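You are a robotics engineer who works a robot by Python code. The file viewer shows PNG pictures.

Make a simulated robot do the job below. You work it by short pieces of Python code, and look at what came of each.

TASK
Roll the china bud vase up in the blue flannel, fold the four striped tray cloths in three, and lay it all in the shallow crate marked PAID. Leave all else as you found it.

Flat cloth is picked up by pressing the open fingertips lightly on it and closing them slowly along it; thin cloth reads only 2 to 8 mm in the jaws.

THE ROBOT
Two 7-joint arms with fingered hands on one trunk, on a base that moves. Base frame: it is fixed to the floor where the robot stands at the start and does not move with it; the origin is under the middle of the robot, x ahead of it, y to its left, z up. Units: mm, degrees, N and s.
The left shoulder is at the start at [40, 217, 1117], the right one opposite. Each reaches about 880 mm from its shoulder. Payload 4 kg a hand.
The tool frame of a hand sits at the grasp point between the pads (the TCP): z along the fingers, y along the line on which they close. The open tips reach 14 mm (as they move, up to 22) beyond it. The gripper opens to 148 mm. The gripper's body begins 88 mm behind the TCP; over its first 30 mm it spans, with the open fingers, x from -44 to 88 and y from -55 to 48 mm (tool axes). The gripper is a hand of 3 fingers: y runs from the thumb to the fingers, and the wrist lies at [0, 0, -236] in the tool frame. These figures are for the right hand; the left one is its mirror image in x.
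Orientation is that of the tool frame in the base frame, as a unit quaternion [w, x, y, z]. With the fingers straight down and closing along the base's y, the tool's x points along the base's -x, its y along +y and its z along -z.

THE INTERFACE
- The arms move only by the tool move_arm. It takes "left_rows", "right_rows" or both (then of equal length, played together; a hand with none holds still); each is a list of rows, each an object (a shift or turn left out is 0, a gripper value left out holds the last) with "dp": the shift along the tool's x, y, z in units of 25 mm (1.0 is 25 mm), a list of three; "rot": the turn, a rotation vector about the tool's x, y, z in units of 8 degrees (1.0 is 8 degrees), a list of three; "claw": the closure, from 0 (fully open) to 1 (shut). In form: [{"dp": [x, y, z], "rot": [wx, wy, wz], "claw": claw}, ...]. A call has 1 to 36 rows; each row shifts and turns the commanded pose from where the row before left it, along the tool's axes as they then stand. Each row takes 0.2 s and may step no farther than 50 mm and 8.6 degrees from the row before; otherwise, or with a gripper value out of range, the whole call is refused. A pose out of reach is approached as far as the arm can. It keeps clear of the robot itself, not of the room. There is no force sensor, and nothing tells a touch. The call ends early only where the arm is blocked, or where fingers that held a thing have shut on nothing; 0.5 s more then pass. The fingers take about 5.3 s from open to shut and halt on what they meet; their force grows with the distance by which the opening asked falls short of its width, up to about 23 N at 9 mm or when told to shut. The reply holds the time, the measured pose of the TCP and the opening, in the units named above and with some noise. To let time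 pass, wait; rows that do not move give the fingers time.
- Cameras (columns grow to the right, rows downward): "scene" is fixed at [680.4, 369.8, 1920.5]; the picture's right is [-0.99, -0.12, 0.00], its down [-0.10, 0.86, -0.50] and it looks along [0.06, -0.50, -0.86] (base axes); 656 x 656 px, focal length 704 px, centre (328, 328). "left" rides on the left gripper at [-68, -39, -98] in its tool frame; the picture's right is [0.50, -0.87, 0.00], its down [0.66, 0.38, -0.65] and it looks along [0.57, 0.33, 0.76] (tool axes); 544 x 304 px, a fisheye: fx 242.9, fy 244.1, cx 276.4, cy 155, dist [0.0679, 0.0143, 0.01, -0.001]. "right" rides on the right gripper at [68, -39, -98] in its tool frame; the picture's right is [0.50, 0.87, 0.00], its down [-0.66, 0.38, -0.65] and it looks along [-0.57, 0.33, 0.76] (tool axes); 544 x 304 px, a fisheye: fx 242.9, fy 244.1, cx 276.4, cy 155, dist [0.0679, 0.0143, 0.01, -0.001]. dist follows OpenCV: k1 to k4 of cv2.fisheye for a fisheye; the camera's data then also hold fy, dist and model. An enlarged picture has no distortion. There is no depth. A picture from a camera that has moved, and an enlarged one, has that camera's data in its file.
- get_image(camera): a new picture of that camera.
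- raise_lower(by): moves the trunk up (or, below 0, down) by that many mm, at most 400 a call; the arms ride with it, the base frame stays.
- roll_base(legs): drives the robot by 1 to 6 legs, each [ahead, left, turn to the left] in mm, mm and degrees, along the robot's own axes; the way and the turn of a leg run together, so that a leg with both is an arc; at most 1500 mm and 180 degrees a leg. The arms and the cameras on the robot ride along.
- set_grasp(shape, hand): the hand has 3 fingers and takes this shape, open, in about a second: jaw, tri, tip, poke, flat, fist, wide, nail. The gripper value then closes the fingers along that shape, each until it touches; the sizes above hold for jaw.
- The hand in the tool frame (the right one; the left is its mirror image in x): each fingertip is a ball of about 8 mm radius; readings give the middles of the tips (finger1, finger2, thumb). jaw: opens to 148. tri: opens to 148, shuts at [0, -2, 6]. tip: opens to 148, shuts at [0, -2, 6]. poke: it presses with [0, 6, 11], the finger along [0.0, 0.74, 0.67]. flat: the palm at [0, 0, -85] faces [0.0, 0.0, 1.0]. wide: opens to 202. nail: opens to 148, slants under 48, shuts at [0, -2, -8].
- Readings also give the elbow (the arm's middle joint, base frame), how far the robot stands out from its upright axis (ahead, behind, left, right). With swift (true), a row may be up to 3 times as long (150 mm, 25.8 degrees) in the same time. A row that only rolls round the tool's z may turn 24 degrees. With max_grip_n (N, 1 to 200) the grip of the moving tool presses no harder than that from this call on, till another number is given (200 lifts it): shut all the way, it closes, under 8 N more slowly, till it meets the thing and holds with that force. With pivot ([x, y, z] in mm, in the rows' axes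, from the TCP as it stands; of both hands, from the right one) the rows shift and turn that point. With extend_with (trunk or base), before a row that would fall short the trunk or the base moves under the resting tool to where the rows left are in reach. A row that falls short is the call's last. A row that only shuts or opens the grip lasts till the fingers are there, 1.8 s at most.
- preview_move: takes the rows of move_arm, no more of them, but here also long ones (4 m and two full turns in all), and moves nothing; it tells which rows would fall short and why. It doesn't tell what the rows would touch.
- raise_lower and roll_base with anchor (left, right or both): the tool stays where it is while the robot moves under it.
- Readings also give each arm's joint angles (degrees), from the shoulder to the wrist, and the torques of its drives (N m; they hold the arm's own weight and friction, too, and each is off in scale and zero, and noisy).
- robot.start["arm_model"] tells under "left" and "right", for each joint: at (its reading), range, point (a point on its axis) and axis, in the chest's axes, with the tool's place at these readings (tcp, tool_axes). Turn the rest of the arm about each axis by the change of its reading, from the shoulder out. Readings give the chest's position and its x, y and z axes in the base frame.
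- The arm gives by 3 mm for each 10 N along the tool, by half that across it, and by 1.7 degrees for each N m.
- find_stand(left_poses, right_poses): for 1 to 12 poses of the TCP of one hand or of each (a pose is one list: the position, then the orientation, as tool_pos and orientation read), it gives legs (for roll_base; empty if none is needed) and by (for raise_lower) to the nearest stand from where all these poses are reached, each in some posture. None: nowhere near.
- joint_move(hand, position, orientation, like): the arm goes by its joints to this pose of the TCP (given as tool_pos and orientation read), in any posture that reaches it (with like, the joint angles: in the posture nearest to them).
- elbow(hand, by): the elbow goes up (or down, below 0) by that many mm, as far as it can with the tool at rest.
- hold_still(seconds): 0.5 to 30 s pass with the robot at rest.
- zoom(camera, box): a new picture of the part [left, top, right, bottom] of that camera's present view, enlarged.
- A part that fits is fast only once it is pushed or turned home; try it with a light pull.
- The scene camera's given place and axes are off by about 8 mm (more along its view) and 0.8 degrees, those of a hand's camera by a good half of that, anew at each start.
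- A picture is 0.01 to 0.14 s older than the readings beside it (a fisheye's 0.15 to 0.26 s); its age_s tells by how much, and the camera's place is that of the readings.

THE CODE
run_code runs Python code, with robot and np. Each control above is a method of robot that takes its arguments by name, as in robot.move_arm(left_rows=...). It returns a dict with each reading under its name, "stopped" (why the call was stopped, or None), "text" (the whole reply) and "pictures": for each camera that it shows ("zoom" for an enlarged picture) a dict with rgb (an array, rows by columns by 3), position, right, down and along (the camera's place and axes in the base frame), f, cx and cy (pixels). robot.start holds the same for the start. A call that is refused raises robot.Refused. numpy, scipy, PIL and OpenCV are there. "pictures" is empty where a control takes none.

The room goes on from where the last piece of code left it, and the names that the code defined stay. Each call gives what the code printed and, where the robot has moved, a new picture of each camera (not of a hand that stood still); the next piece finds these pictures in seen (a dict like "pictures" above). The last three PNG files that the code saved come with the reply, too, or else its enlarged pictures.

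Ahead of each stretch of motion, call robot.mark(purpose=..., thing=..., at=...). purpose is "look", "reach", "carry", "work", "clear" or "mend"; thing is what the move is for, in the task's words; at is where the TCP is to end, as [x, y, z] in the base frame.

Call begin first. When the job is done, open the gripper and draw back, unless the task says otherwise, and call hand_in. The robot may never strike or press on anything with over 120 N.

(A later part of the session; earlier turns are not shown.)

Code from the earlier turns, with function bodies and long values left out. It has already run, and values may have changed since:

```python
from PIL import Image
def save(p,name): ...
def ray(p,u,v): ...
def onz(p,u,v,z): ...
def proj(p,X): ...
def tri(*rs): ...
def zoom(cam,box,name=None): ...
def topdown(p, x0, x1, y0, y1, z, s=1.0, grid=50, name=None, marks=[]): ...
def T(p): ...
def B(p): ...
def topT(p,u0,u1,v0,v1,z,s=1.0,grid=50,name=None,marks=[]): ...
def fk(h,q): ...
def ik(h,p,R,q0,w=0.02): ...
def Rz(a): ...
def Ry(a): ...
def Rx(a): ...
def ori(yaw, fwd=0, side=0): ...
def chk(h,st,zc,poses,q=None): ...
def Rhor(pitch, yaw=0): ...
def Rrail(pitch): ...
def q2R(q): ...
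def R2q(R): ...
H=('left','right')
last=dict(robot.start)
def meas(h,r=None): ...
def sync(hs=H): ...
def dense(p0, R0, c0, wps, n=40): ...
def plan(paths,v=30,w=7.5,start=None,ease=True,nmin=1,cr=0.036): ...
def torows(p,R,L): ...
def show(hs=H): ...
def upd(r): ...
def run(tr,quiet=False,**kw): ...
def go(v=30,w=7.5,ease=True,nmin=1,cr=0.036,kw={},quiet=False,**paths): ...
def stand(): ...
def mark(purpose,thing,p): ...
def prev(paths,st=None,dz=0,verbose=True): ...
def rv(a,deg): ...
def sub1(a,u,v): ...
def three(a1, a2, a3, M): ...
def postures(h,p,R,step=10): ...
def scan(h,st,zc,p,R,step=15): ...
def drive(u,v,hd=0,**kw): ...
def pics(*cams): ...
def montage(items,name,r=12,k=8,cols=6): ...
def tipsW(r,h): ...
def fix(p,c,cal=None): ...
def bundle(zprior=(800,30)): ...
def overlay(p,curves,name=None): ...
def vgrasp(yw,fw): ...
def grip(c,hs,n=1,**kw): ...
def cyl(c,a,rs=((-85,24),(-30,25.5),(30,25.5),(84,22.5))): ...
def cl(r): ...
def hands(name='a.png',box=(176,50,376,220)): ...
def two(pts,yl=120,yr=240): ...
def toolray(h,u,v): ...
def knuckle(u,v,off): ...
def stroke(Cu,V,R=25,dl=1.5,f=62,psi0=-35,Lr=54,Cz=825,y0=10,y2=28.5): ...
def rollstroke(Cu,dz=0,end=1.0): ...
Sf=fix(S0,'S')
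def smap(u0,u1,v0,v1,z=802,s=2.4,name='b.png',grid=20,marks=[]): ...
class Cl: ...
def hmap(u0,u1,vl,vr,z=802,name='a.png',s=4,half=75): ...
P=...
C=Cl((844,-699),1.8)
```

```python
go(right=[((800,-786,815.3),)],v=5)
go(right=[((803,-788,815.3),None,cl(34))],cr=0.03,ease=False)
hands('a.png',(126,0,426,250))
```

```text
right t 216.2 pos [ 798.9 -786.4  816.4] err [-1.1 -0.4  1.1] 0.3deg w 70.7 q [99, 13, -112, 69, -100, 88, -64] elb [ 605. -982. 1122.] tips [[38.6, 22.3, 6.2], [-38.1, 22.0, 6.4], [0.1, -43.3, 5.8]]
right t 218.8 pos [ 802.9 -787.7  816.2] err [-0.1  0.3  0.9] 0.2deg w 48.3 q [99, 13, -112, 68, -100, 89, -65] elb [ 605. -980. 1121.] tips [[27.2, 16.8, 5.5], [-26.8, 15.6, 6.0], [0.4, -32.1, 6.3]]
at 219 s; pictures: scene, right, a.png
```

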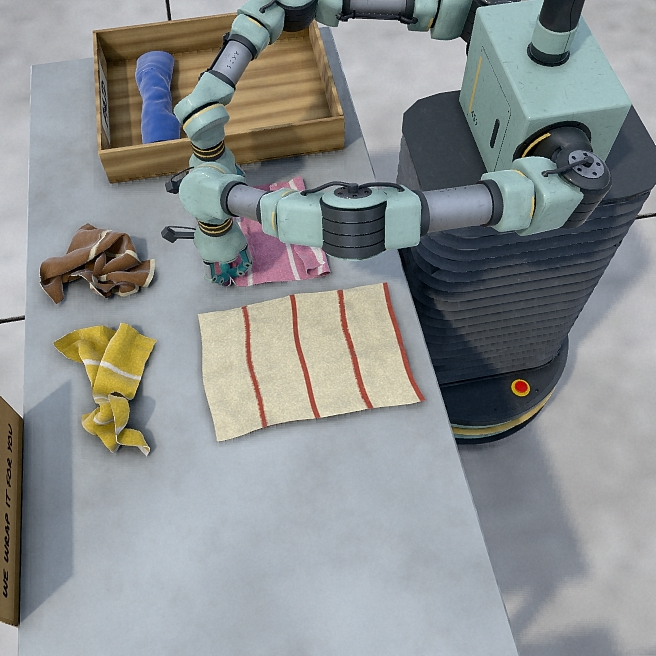

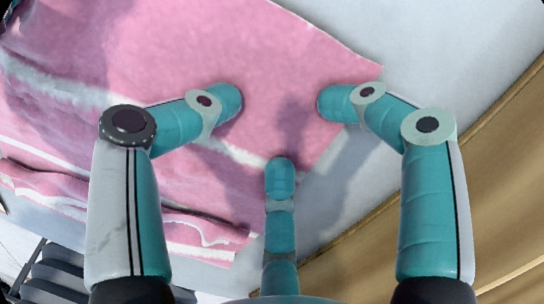

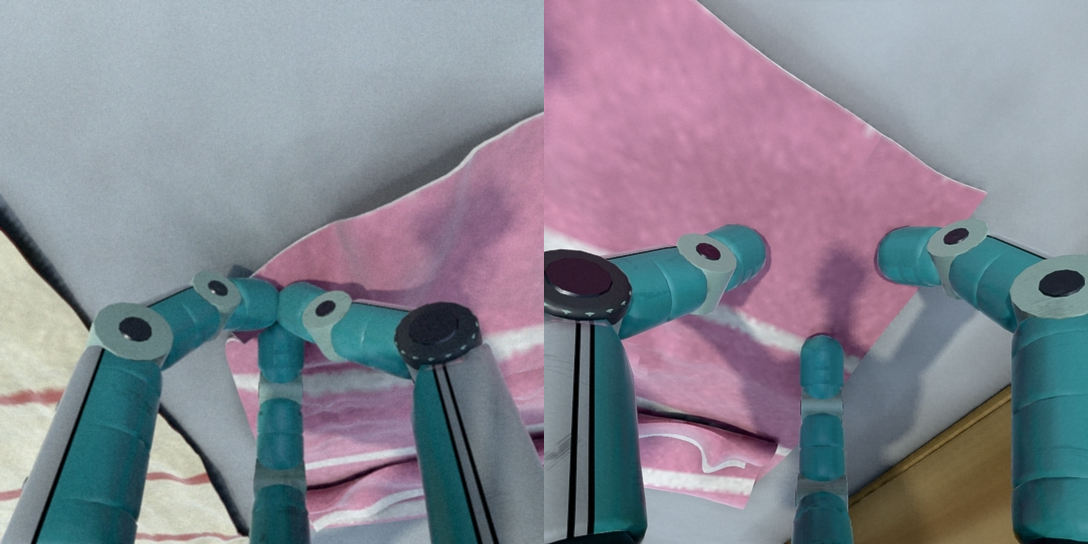

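```python
go(right=[((803,-788,811),)],v=5);print(last['right_joint torques'])
go(right=[((804,-790,811),None,cl(22))],cr=0.03,ease=False)
hands('a.png',(126,0,426,250))
```

```text
right t 220.2 pos [ 803.1 -788.1  815.9] err [ 0.1 -0.1  4.9] 0.2deg w 51.4 q [99, 13, -112, 68, -100, 89, -65] elb [ 605. -979. 1120.] tips [[29.2, 16.4, 5.6], [-28.7, 16.8, 6.8], [-0.4, -33.3, 6.7]]
[15.51, -0.31, 3.8, -0.71, -0.06, -0.2, 0.26]
right t 223.3 pos [ 803.9 -789.7  813.5] err [-0.1  0.3  2.5] 0.3deg w 24.1 q [98, 13, -112, 68, -100, 88, -65] elb [ 606. -981. 1119.] tips [[11.9, 6.3, 3.3], [-11.6, 6.8, 2.6], [0.1, -15.7, 4.0]]
at 224 s; pictures: scene, right, a.png
```

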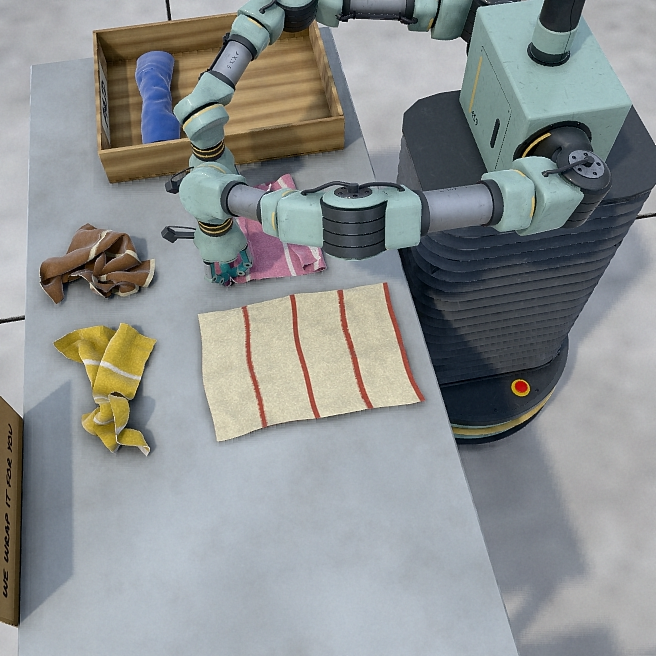

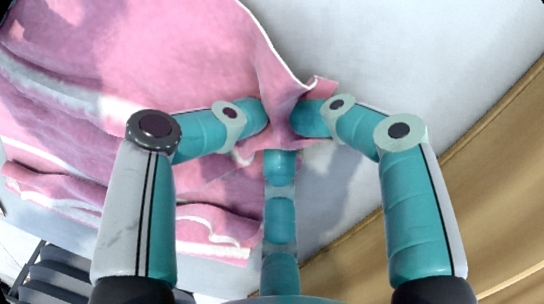

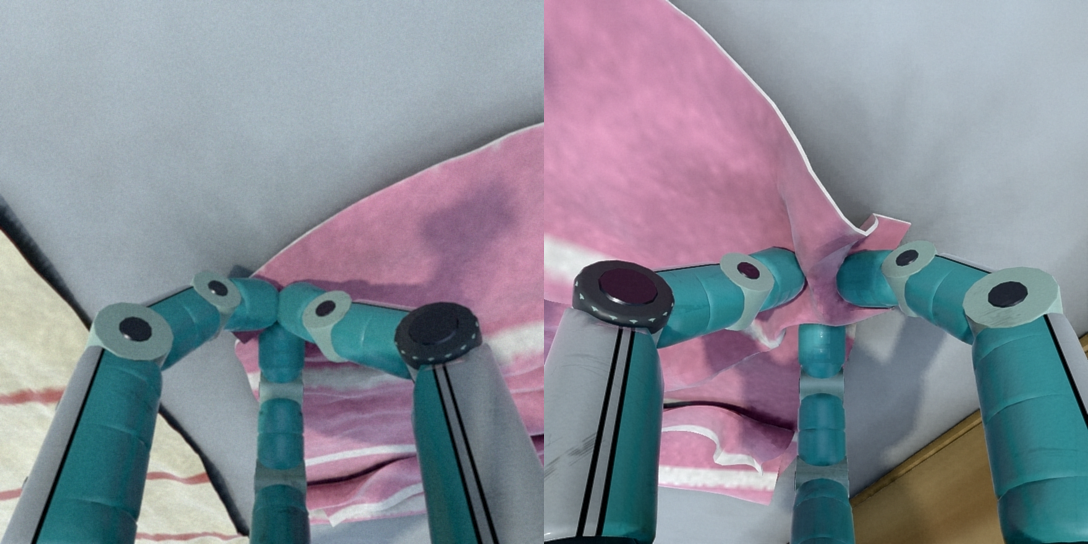

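```python
go(right=[((804,-789,813.5),None,1)],cr=0.05,ease=False)
C=Cl((600,-703),0)
P=C.two([(200,84,835,107,0,None),(125,84,915,112,10,None),(45,84,1020,116,22,None),(0,84,1150,120,30,None)])
t=prev({h:P[h]+C.two([(120,84,1015,120,20,None),(0,84,900,120,15,None),(85,84,825,120,0,None)])[h] for h in H})
if 'every' in t:
    mark('work','pink striped tray cloth',C.p(0,84,1150))
    go(**P,v=[10,20,25,25])
    robot.hold_still(seconds=0.5)
    zoom('scene',[180,100,420,340],'b.png');hands('a.png',(72,0,472,304))
```

```text
right t 225.1 pos [ 804.5 -789.1  813.9] err [ 0.5 -0.1  0.4] 0.2deg w 18.5 q [98, 13, -112, 68, -100, 89, -65] elb [ 606. -980. 1119.] tips [[6.7, 3.1, 1.7], [-8.9, 5.0, 1.6], [0.3, -11.1, 3.3]]
every row is in reach
left t 229.9 pos [ 599.6 -617.4 1149.6] err [-0.4  1.6 -0.4] 0.3deg w 11.9 q [152, 28, -106, 119, -92, 92, -3] elb [ 407. -348. 1372.] tips [[-8.0, 2.9, 3.2], [8.8, 0.7, 3.0], [-0.2, -8.1, 3.2]]
right t 229.9 pos [ 599.5 -787.2 1150.4] err [-0.5 -0.2  0.4] 0.2deg w 17.1 q [143, 27, -94, 118, -102, 105, -3] elb [  451. -1065.  1347.] tips [[7.9, 2.4, 2.4], [-8.1, 4.9, 2.7], [0.3, -11.1, 3.3]]
at 232 s; pictures: scene, right, left, b.png, a.png
```

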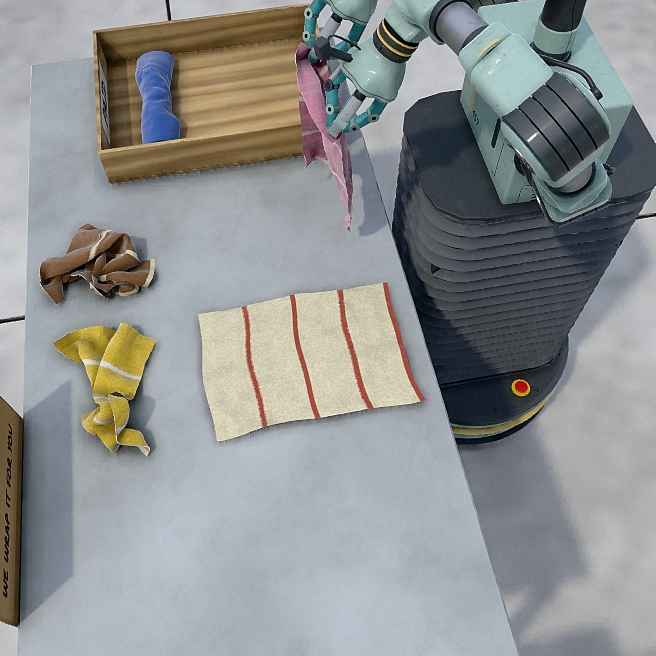

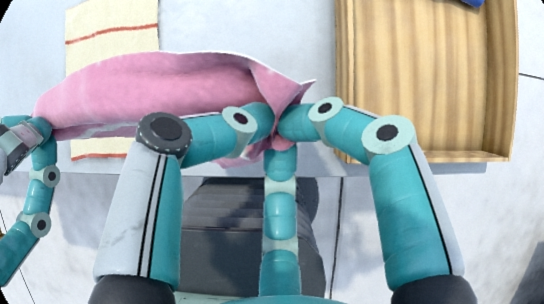

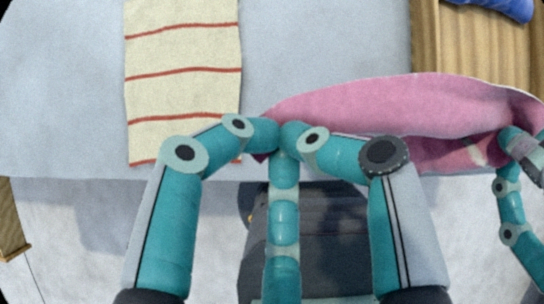

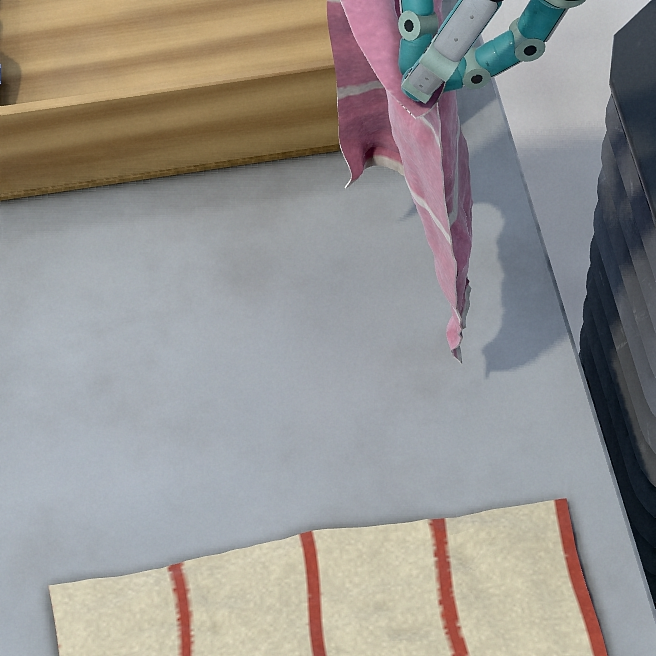

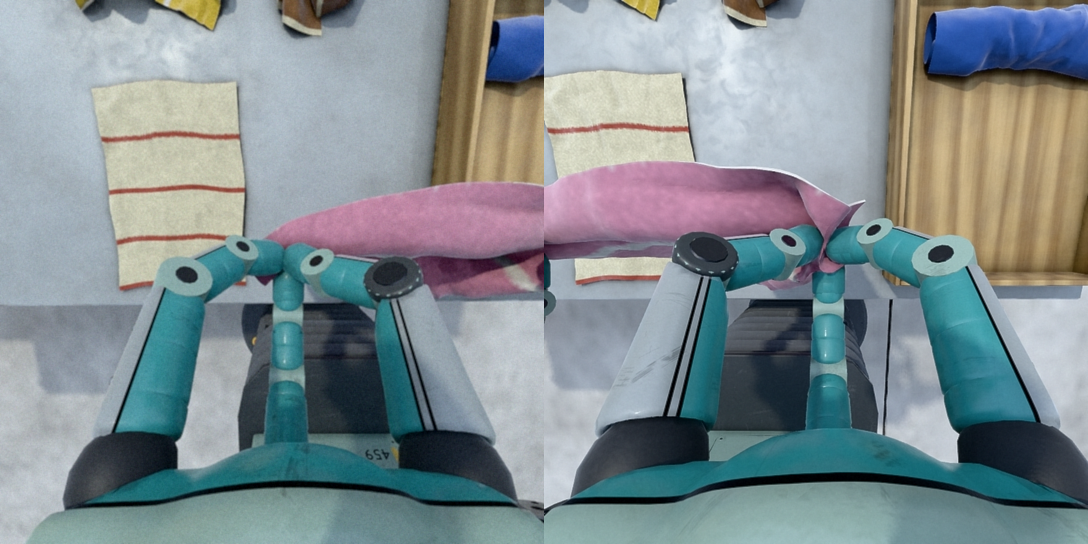

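```python
zz=fix(zoom('scene',[180,100,420,340]),'S')
sh=T(onz(Sf,226,537,801));print('vase shadow top',sh);SUN=np.array([961,-65,968])-sh;SUN/=SUN[2];print(SUN)
def viash(p,uv,uvs):
    o,d=ray(p,*uv);return tri((T(o),T(d)),(T(onz(p,*uvs,800)),SUN/np.linalg.norm(SUN)))
print(viash(zz,(461,361),(487,376)),viash(zz,(346,188),(408,216)))
zoom('scene',[280,30,400,250],'a.png');
```

```text
vase shadow top [ 866.5 -126.1  801. ]
[0.6 0.4 1. ]
(array([ 566.8, -648. ,  841.8]), [np.float64(0.37092448248278265), np.float64(0.37092448248273613)]) (array([ 621. , -792. ,  879.8]), [np.float64(3.941449896373089), np.float64(3.9414498963734452)])
at 232 s; pictures: a.png
```

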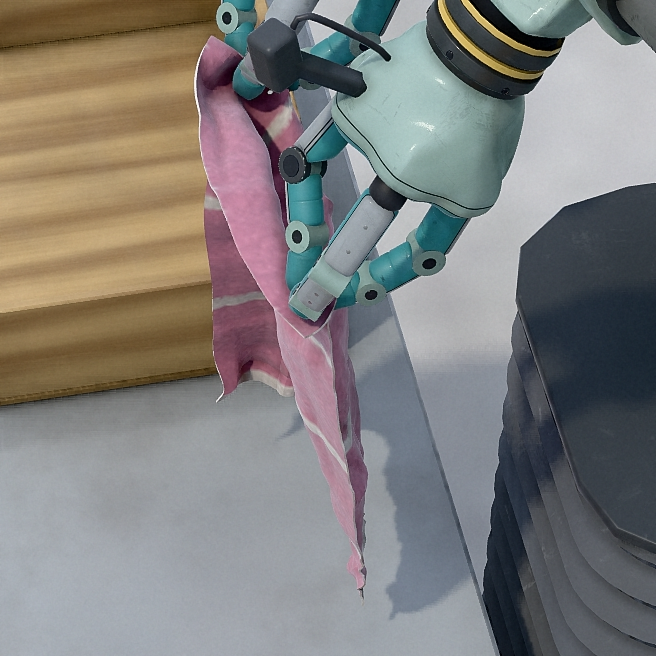

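```python
mark('work','pink striped tray cloth',C.p(200,87,1000))
P=C.two([(30,86,1105,120,28,None),(110,87,1050,120,25,None),(205,87,1010,120,22,None)])
go(**P,v=18)
zoom('scene',[180,100,420,340],'b.png');hands('a.png',(72,0,472,304))
```

```text
left t 235.8 pos [ 804.  -614.9 1009.3] err [-1.   1.1 -0.7] 0.3deg w 11.9 q [125, 20, -117, 89, -100, 81, -19] elb [ 543. -395. 1267.] tips [[-8.0, 2.9, 3.2], [8.8, 0.7, 3.0], [-0.2, -8.1, 3.2]]
right t 235.8 pos [ 804.3 -789.7 1011. ] err [-0.7  0.3  1. ] 0.2deg w 17.1 q [119, 20, -107, 88, -110, 91, -21] elb [  559. -1025.  1239.] tips [[7.9, 2.4, 2.4], [-8.1, 4.9, 2.7], [0.3, -11.1, 3.3]]
at 236 s; pictures: scene, right, left, b.png, a.png
```

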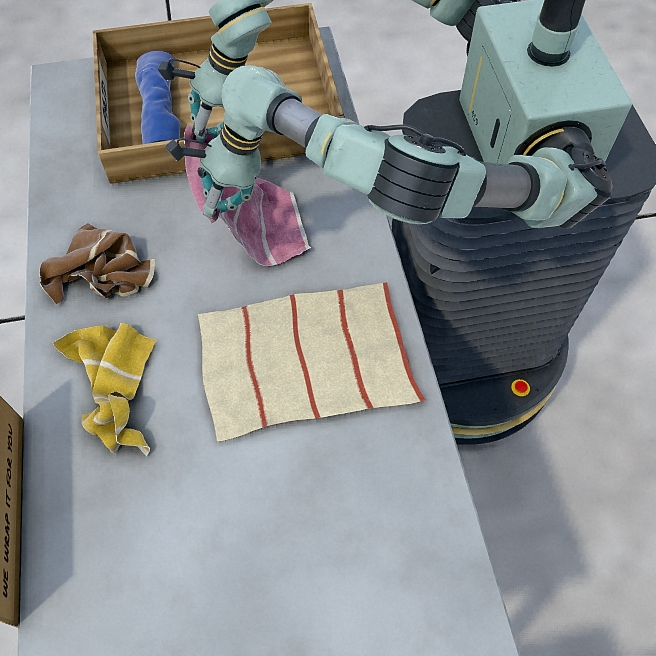

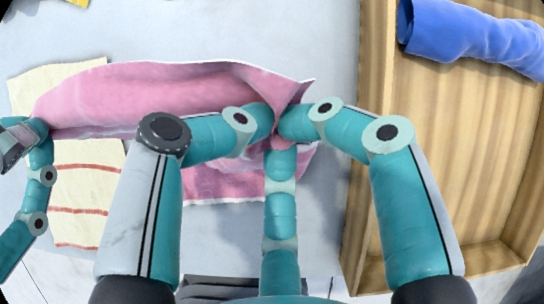

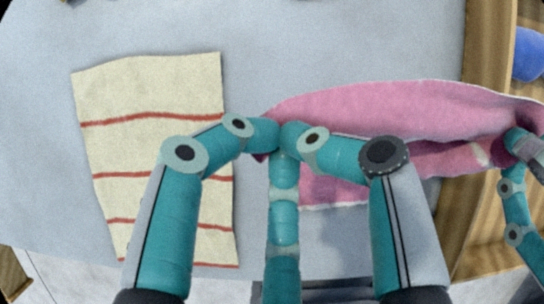

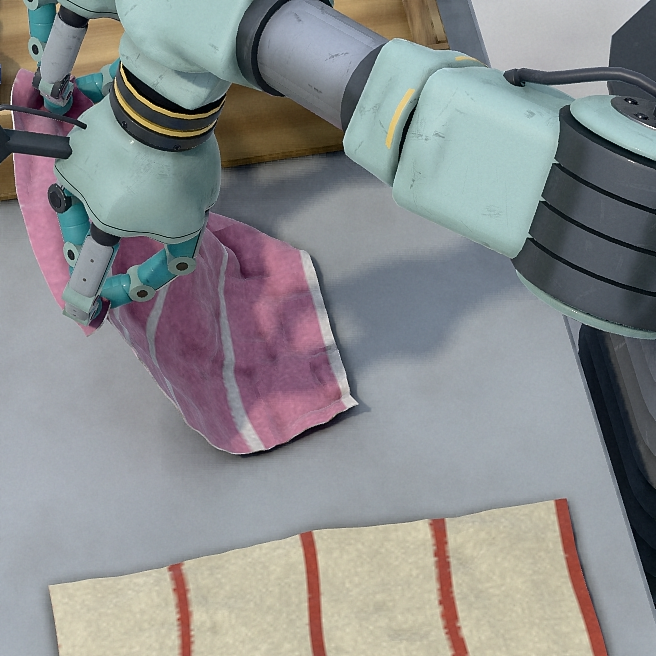

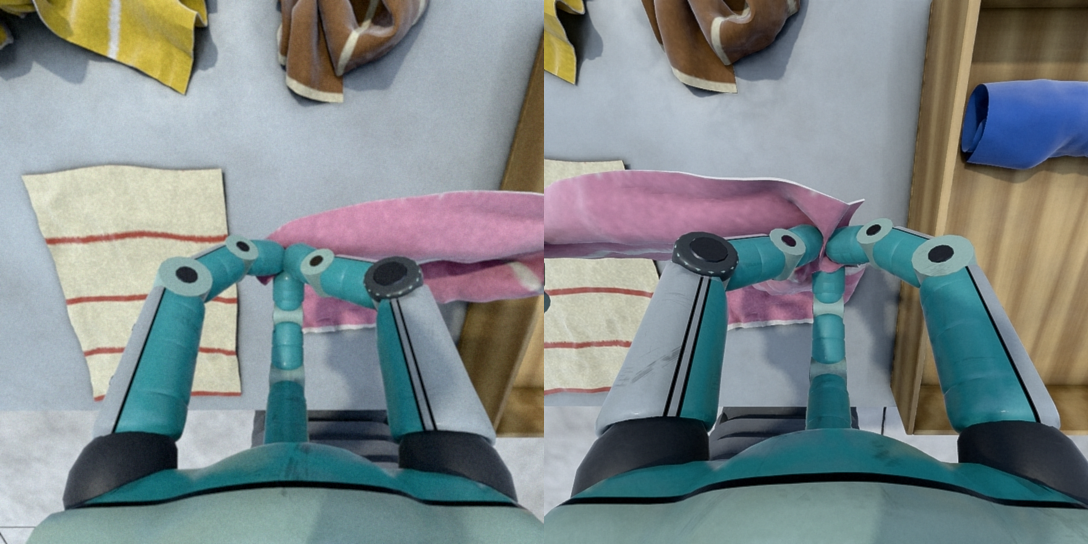

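```python
smap(560,860,-900,-560,s=2.6,name='c.png');zoom('scene',[220,160,330,270],'a.png');
a=zoom('right',[180,120,340,280]);b=zoom('left',[280,110,460,290]);Image.fromarray(np.hstack([b['rgb'],a['rgb']]).astype('uint8')).save('b.png')
```

```text
at 236 s; pictures: c.png, a.png, b.png
```

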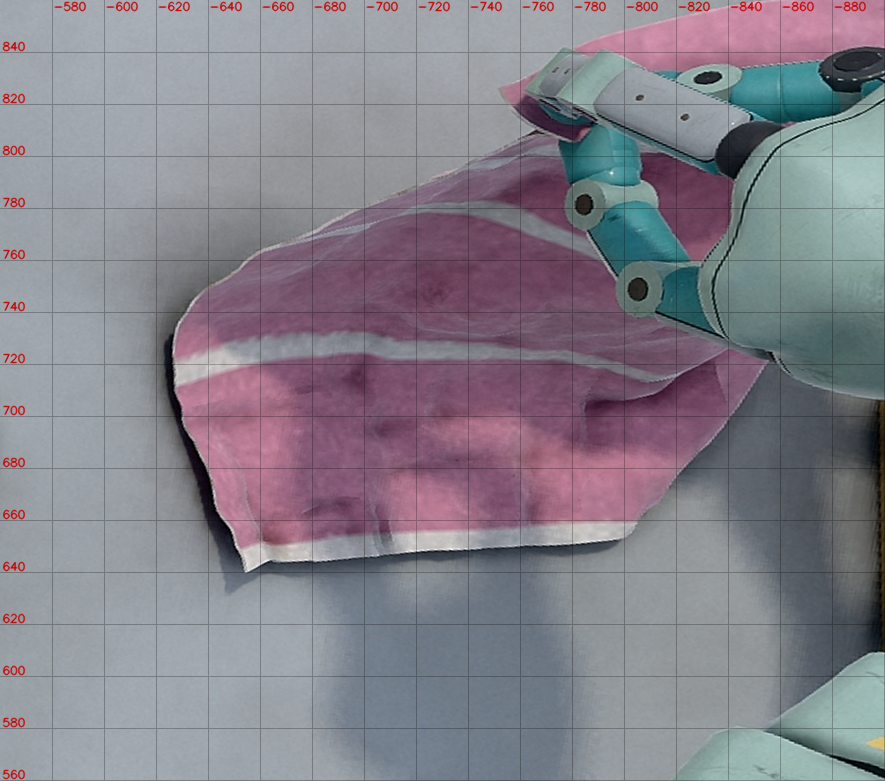

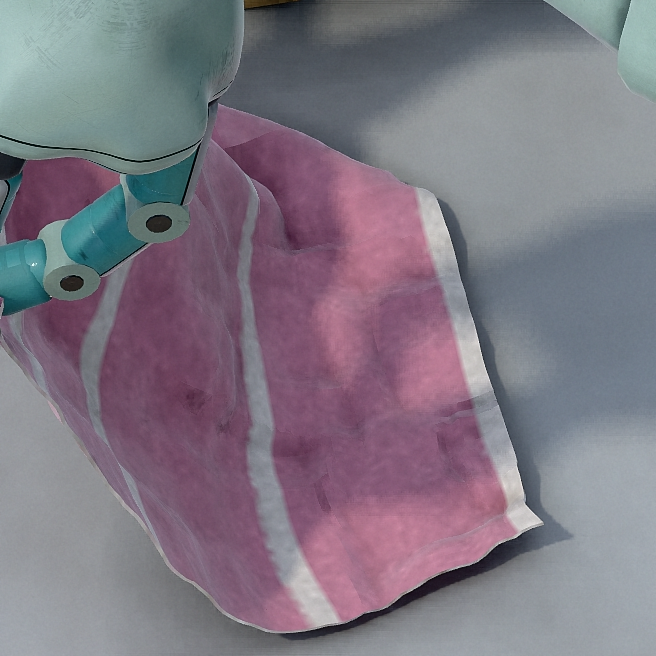

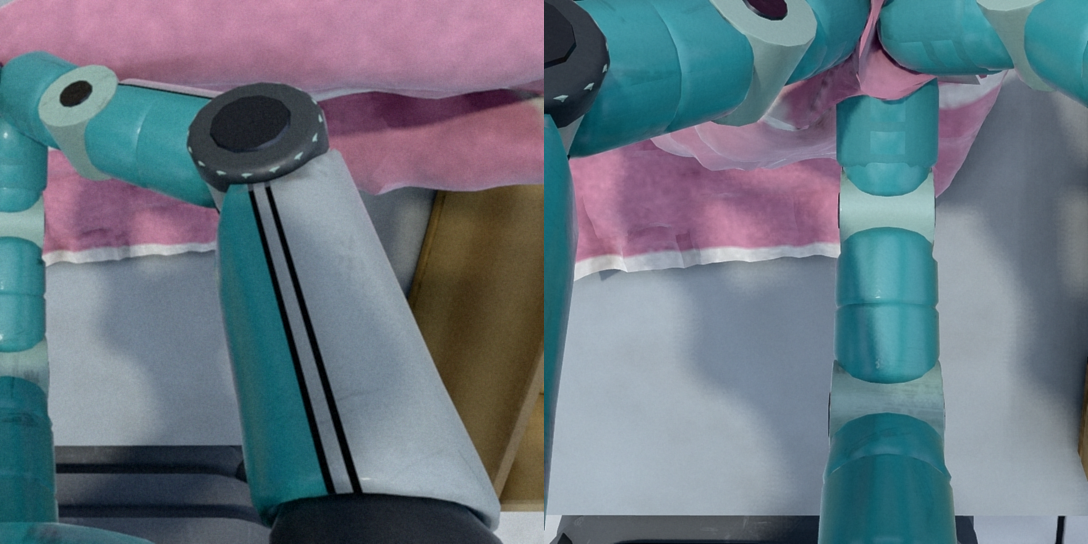

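```python
mark('mend','pink striped tray cloth',(810,-612,1150))
P=dict(left=[((810,-612,1150),ori(110,25))],right=[((810,-790,1122),ori(265,25))])
t=prev(P)
if 'every' in t:
    go(**P,v=22)
    robot.hold_still(seconds=1)
    zoom('scene',[150,70,390,310],'b.png');hands('a.png',(72,0,472,304));smap(500,900,-1000,-560,s=2,name='c.png');
```

```text
every row is in reach
left t 238.1 pos [ 809.3 -611.3 1150.4] err [-0.7  0.7  0.4] 0.2deg w 11.9 q [135, 16, -115, 73, -93, 94, -48] elb [ 506. -419. 1324.] tips [[-8.0, 2.9, 3.2], [8.8, 0.7, 3.0], [-0.2, -8.1, 3.2]]
right t 238.1 pos [ 809.9 -789.5 1123.5] err [-0.1  0.5  1.5] 0.2deg w 17.1 q [129, 17, -108, 76, -103, 97, -58] elb [  528. -1002.  1298.] tips [[7.9, 2.4, 2.4], [-8.1, 4.9, 2.7], [0.3, -11.1, 3.3]]
at 241 s; pictures: scene, right, left, b.png, a.png, c.png
```

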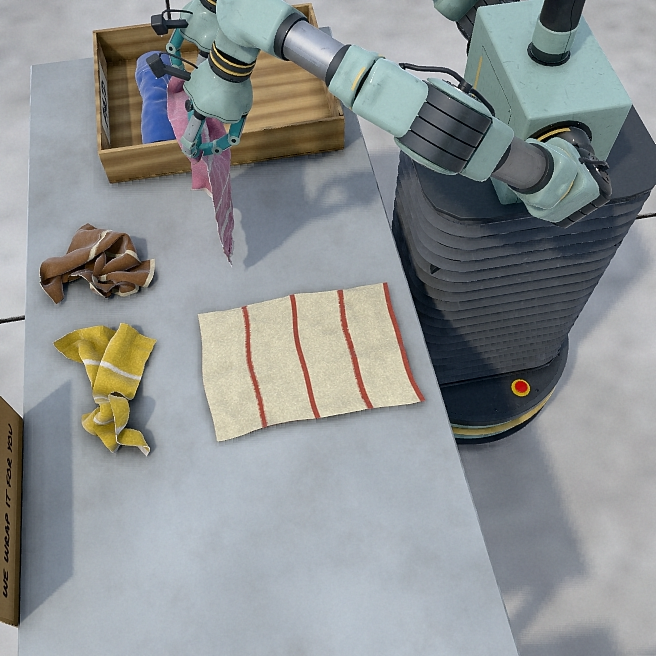

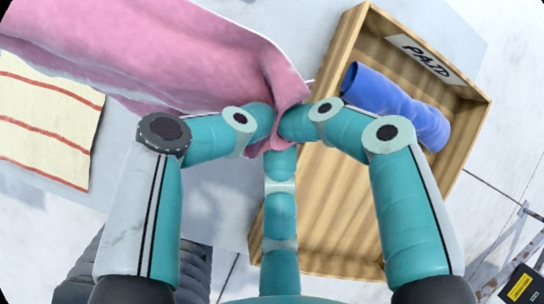

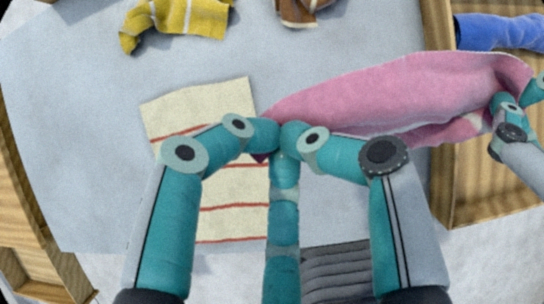

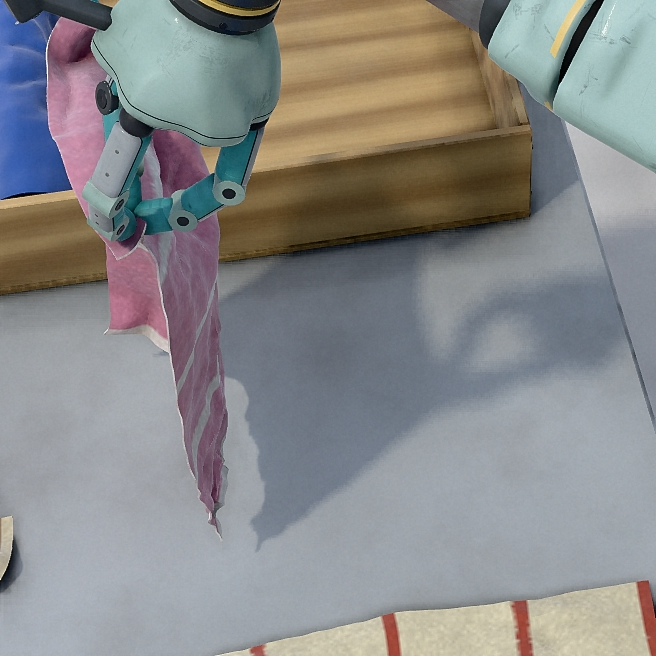

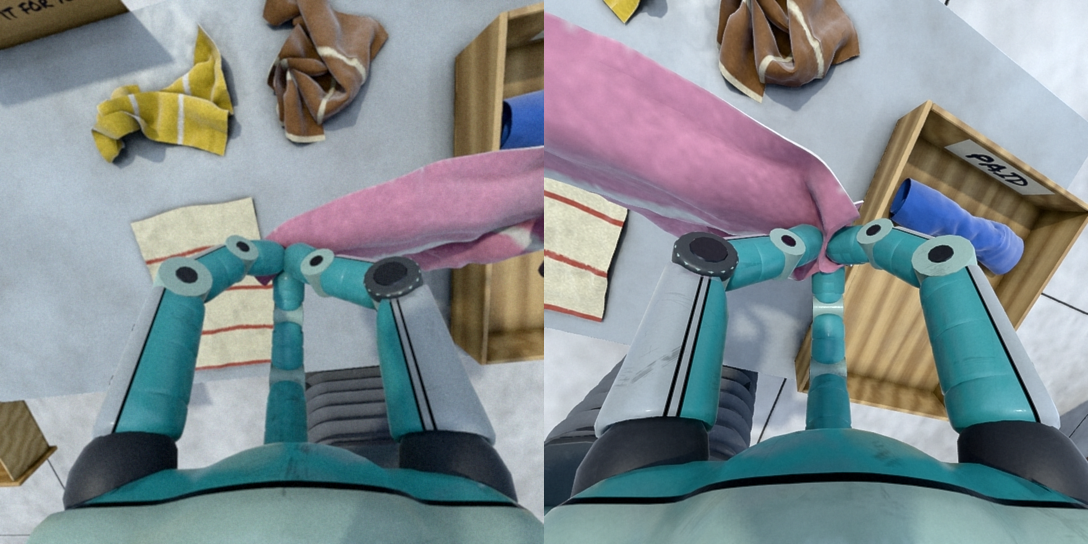

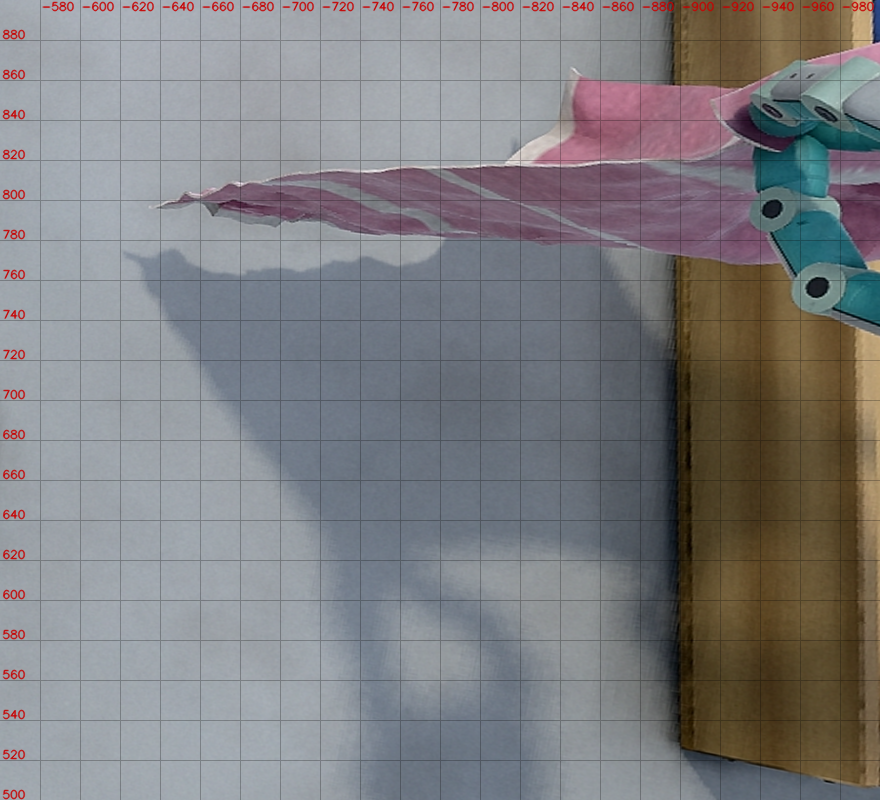

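```python
P=dict(left=[((585,-612,1135),ori(120,28))],right=[((585,-790,1102),ori(190,28))])
t=prev(P)
if 'every' in t:
    go(**P,v=18)
    robot.hold_still(seconds=1.5)
    zoom('scene',[260,40,440,280],'b.png');hands('a.png',(72,0,472,304));smap(470,720,-1000,-560,s=2,name='c.png');
```

```text
every row is in reach
left t 244.5 pos [ 585.1 -612.7 1135.6] err [ 0.1 -0.7  0.6] 0.4deg w 11.9 q [152, 29, -106, 122, -90, 91, -1] elb [ 406. -341. 1369.] tips [[-8.0, 2.9, 3.2], [7.7, -0.4, 2.9], [-0.2, -8.1, 3.2]]
right t 244.5 pos [ 585.5 -787.7 1104.2] err [0.5 2.3 2.2] 1.0deg w 16.8 q [136, 28, -90, 126, -106, 106, 54] elb [  478. -1068.  1322.] tips [[8.4, 3.0, 1.4], [-7.7, 5.0, 1.3], [0.3, -11.1, 3.3]]
at 248 s; pictures: scene, right, left, b.png, a.png, c.png
```

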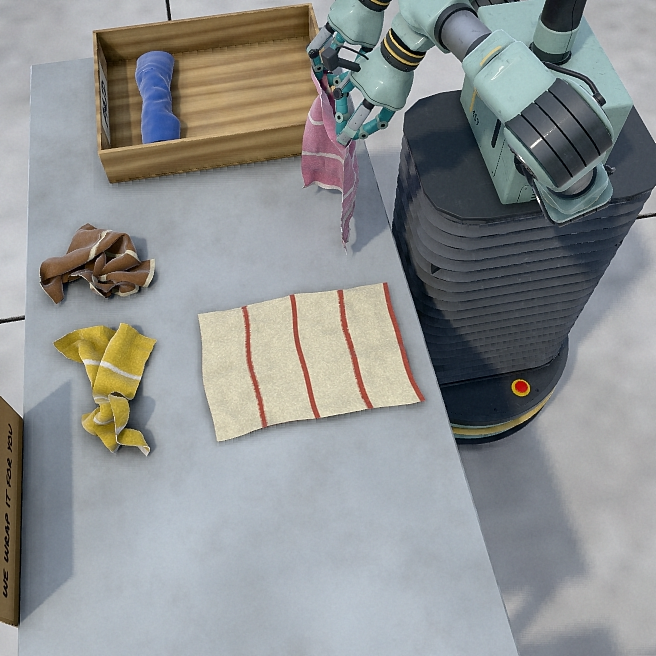

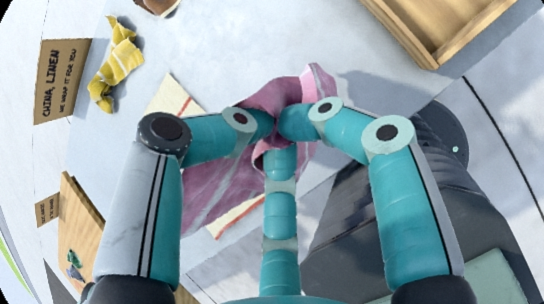

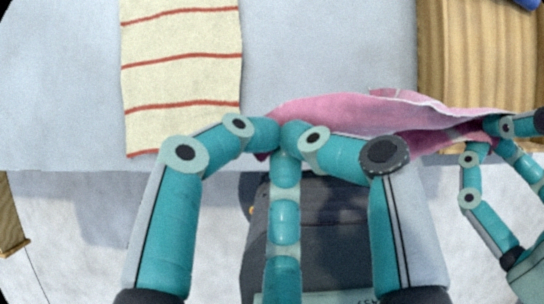

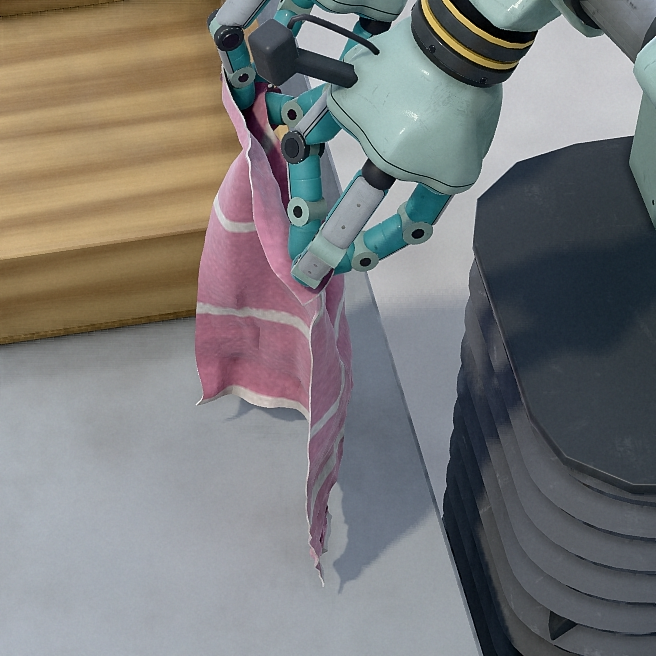

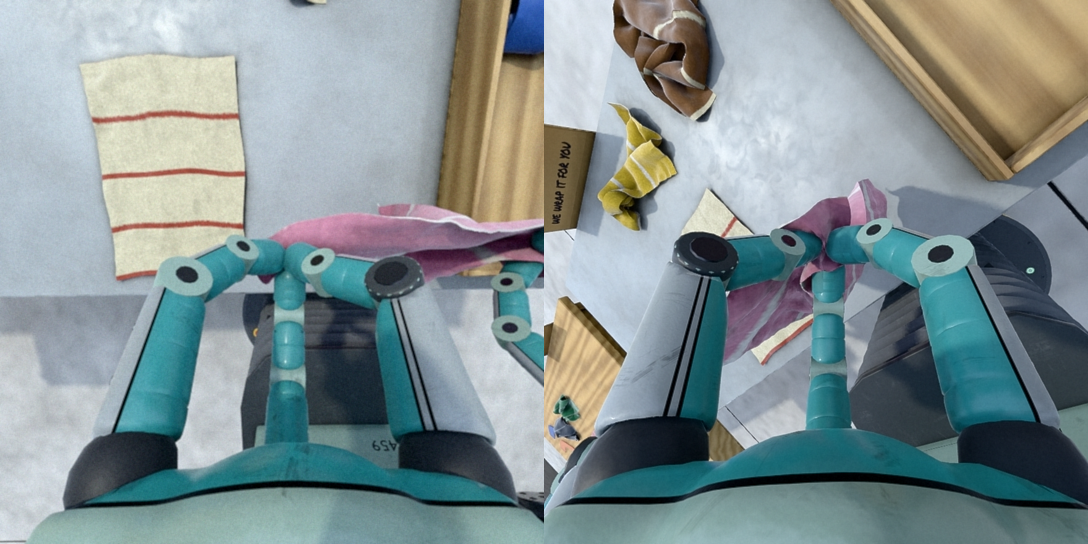

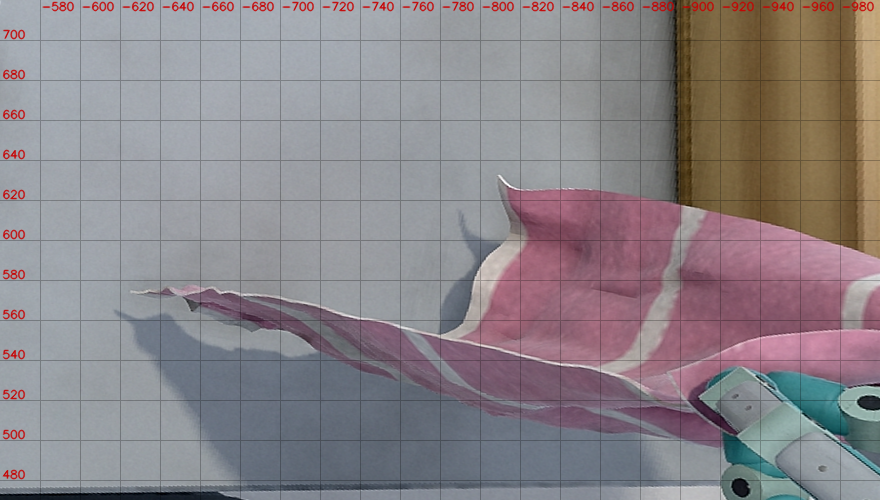

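```python
P=dict(left=[((565,-650,1122),ori(118,28)),((562,-645,1085),),((590,-600,1080),),((650,-585,1078),),((760,-590,1075),ori(116,25))],
       right=[((565,-826,1089),ori(215,28)),((562,-821,1050),),((590,-776,1045),),((650,-761,1043),),((760,-766,1040),ori(235,25))])
t=prev(P)
if 'every' in t:
    go(**P,v=14)
    zoom('scene',[180,100,420,340],'b.png');smap(540,860,-900,-520,s=2,name='c.png');
```

```text
every row is in reach
left t 252.9 pos [ 759.  -588.5 1075.2] err [-1.   1.5  0.2] 0.2deg w 11.5 q [135, 26, -116, 98, -98, 84, -23] elb [ 495. -359. 1309.] tips [[-8.0, 2.9, 3.2], [7.7, -0.4, 2.9], [-0.2, -8.1, 3.2]]
right t 252.9 pos [ 759.3 -765.8 1041.9] err [-0.7  0.2  1.9] 0.4deg w 16.8 q [124, 20, -105, 98, -111, 92, -7] elb [  542. -1023.  1270.] tips [[8.4, 3.0, 1.4], [-7.7, 5.0, 1.3], [-0.3, -11.9, 3.7]]
at 254 s; pictures: scene, right, left, b.png, c.png
```

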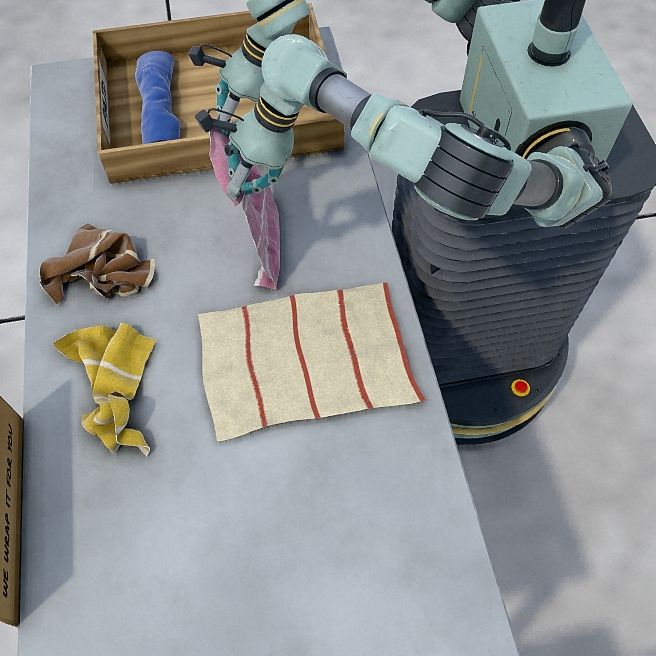

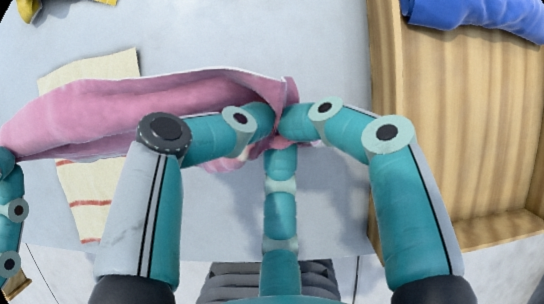

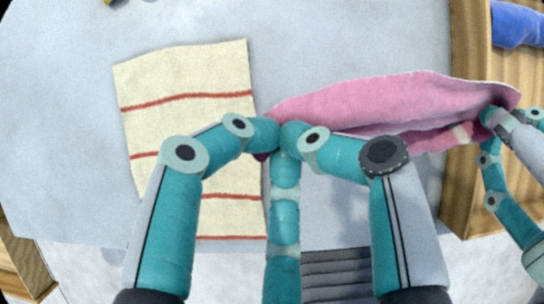

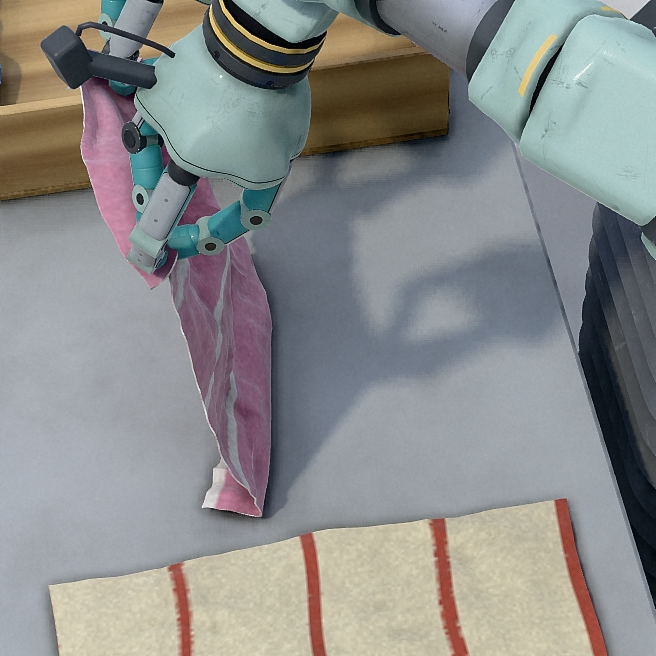

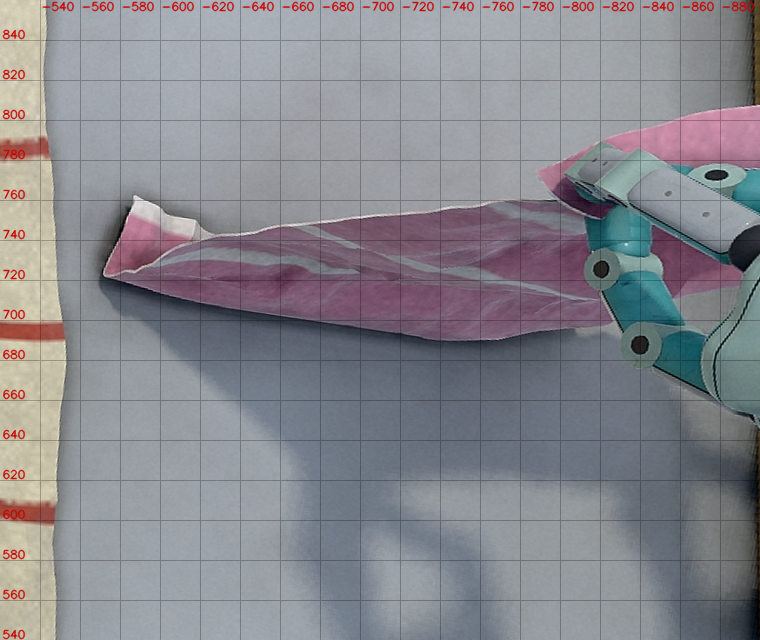

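```python
P=dict(left=[((700,-598,1120),),((600,-608,1133),)],right=[((700,-775,1086),),((600,-785,1100),)])
go(**P,v=16)
robot.hold_still(seconds=1.5)
zoom('scene',[260,40,440,280],'b.png');smap(470,720,-1000,-560,s=2,name='c.png');
```

```text
left t 257.1 pos [ 600.5 -607.2 1133.5] err [0.5 0.8 0.5] 0.2deg w 11.5 q [151, 29, -107, 119, -90, 92, -10] elb [ 415. -340. 1363.] tips [[-8.0, 2.9, 3.2], [7.7, -0.4, 2.9], [-0.2, -8.1, 3.2]]
right t 257.1 pos [ 600.  -784.9 1101. ] err [0.  0.1 1. ] 0.5deg w 16.8 q [138, 27, -96, 122, -101, 101, 7] elb [  474. -1064.  1328.] tips [[8.4, 3.0, 1.4], [-7.7, 5.0, 1.3], [-0.3, -11.9, 3.7]]
at 259 s; pictures: scene, right, left, b.png, c.png
```

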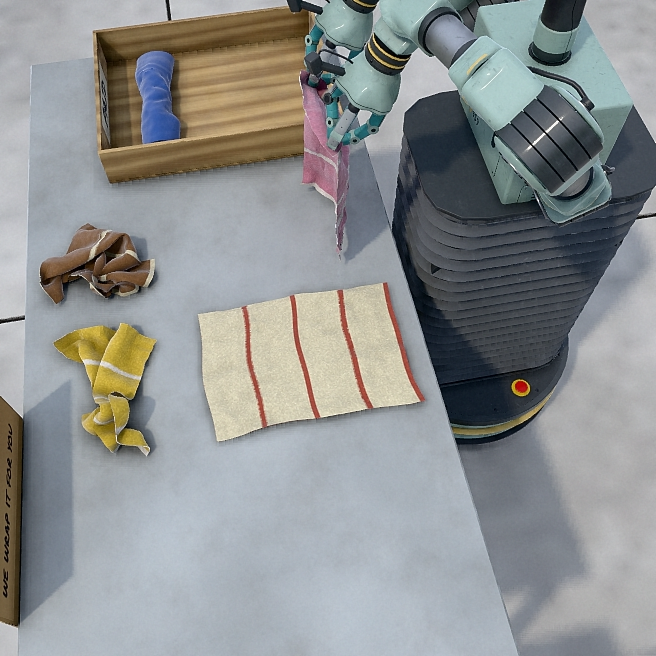

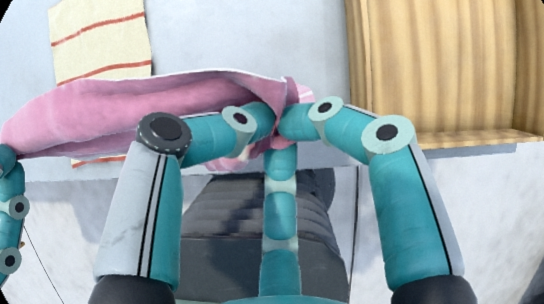

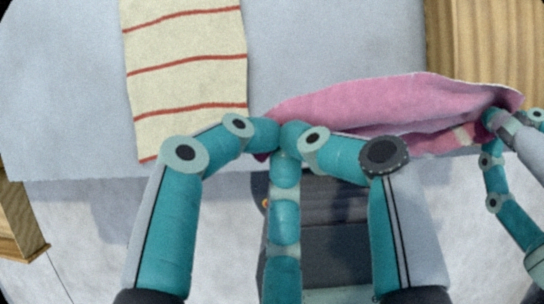

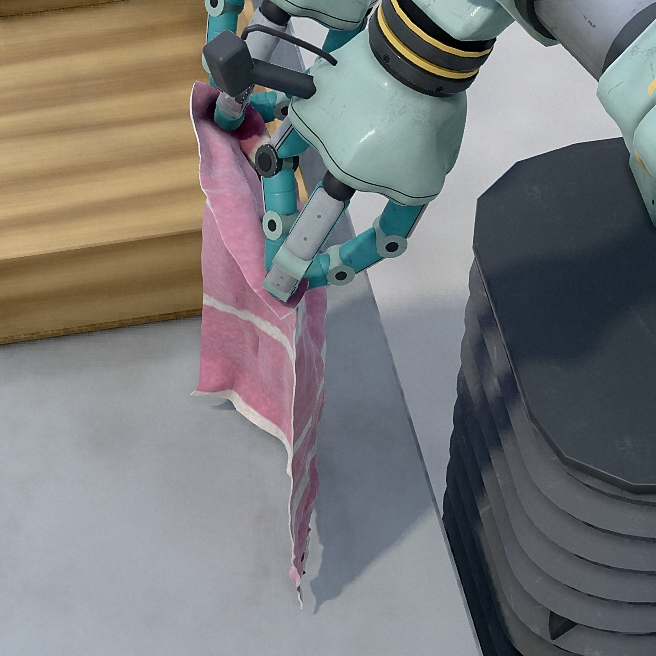

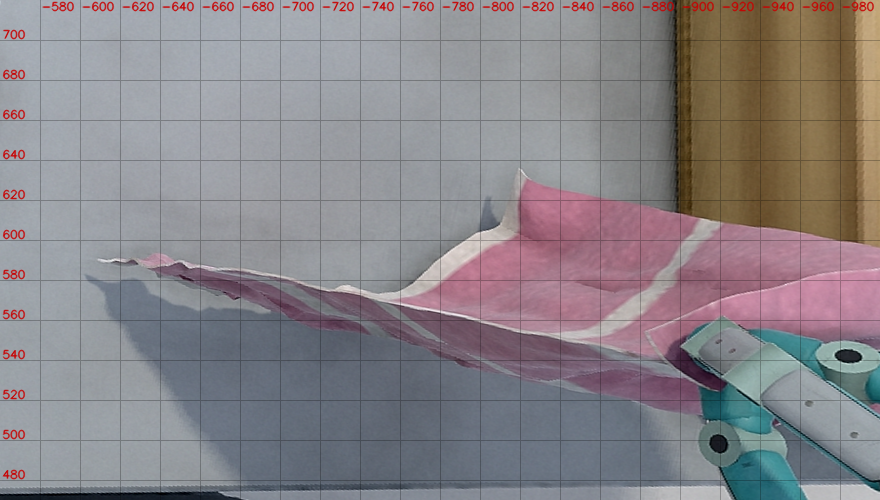

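```python
pts=[(655,-590,1110),(730,-585,1072),(795,-598,1015)]
P=dict(left=[((u,v_,z),) for u,v_,z in pts],right=[((u,v_-177,z-32),) for u,v_,z in pts])
mark('work','pink striped tray cloth',pts[-1])
go(**P,v=28)
zoom('scene',[180,100,420,340],'b.png');smap(540,860,-900,-520,s=2,name='c.png');
```

```text
left t 261.2 pos [ 794.3 -596.4 1015.3] err [-0.7  1.6  0.3] 0.1deg w 11.5 q [127, 23, -118, 95, -102, 78, -19] elb [ 528. -373. 1276.] tips [[-8.0, 2.9, 3.2], [7.7, -0.4, 2.9], [-0.2, -8.1, 3.2]]
right t 261.2 pos [ 793.9 -774.2  985.3] err [-1.1  0.8  2.3] 0.5deg w 16.4 q [118, 20, -108, 95, -114, 86, -6] elb [  563. -1023.  1234.] tips [[8.4, 3.0, 1.4], [-7.7, 5.0, 1.3], [-0.3, -11.9, 3.7]]
at 262 s; pictures: scene, right, left, b.png, c.png
```

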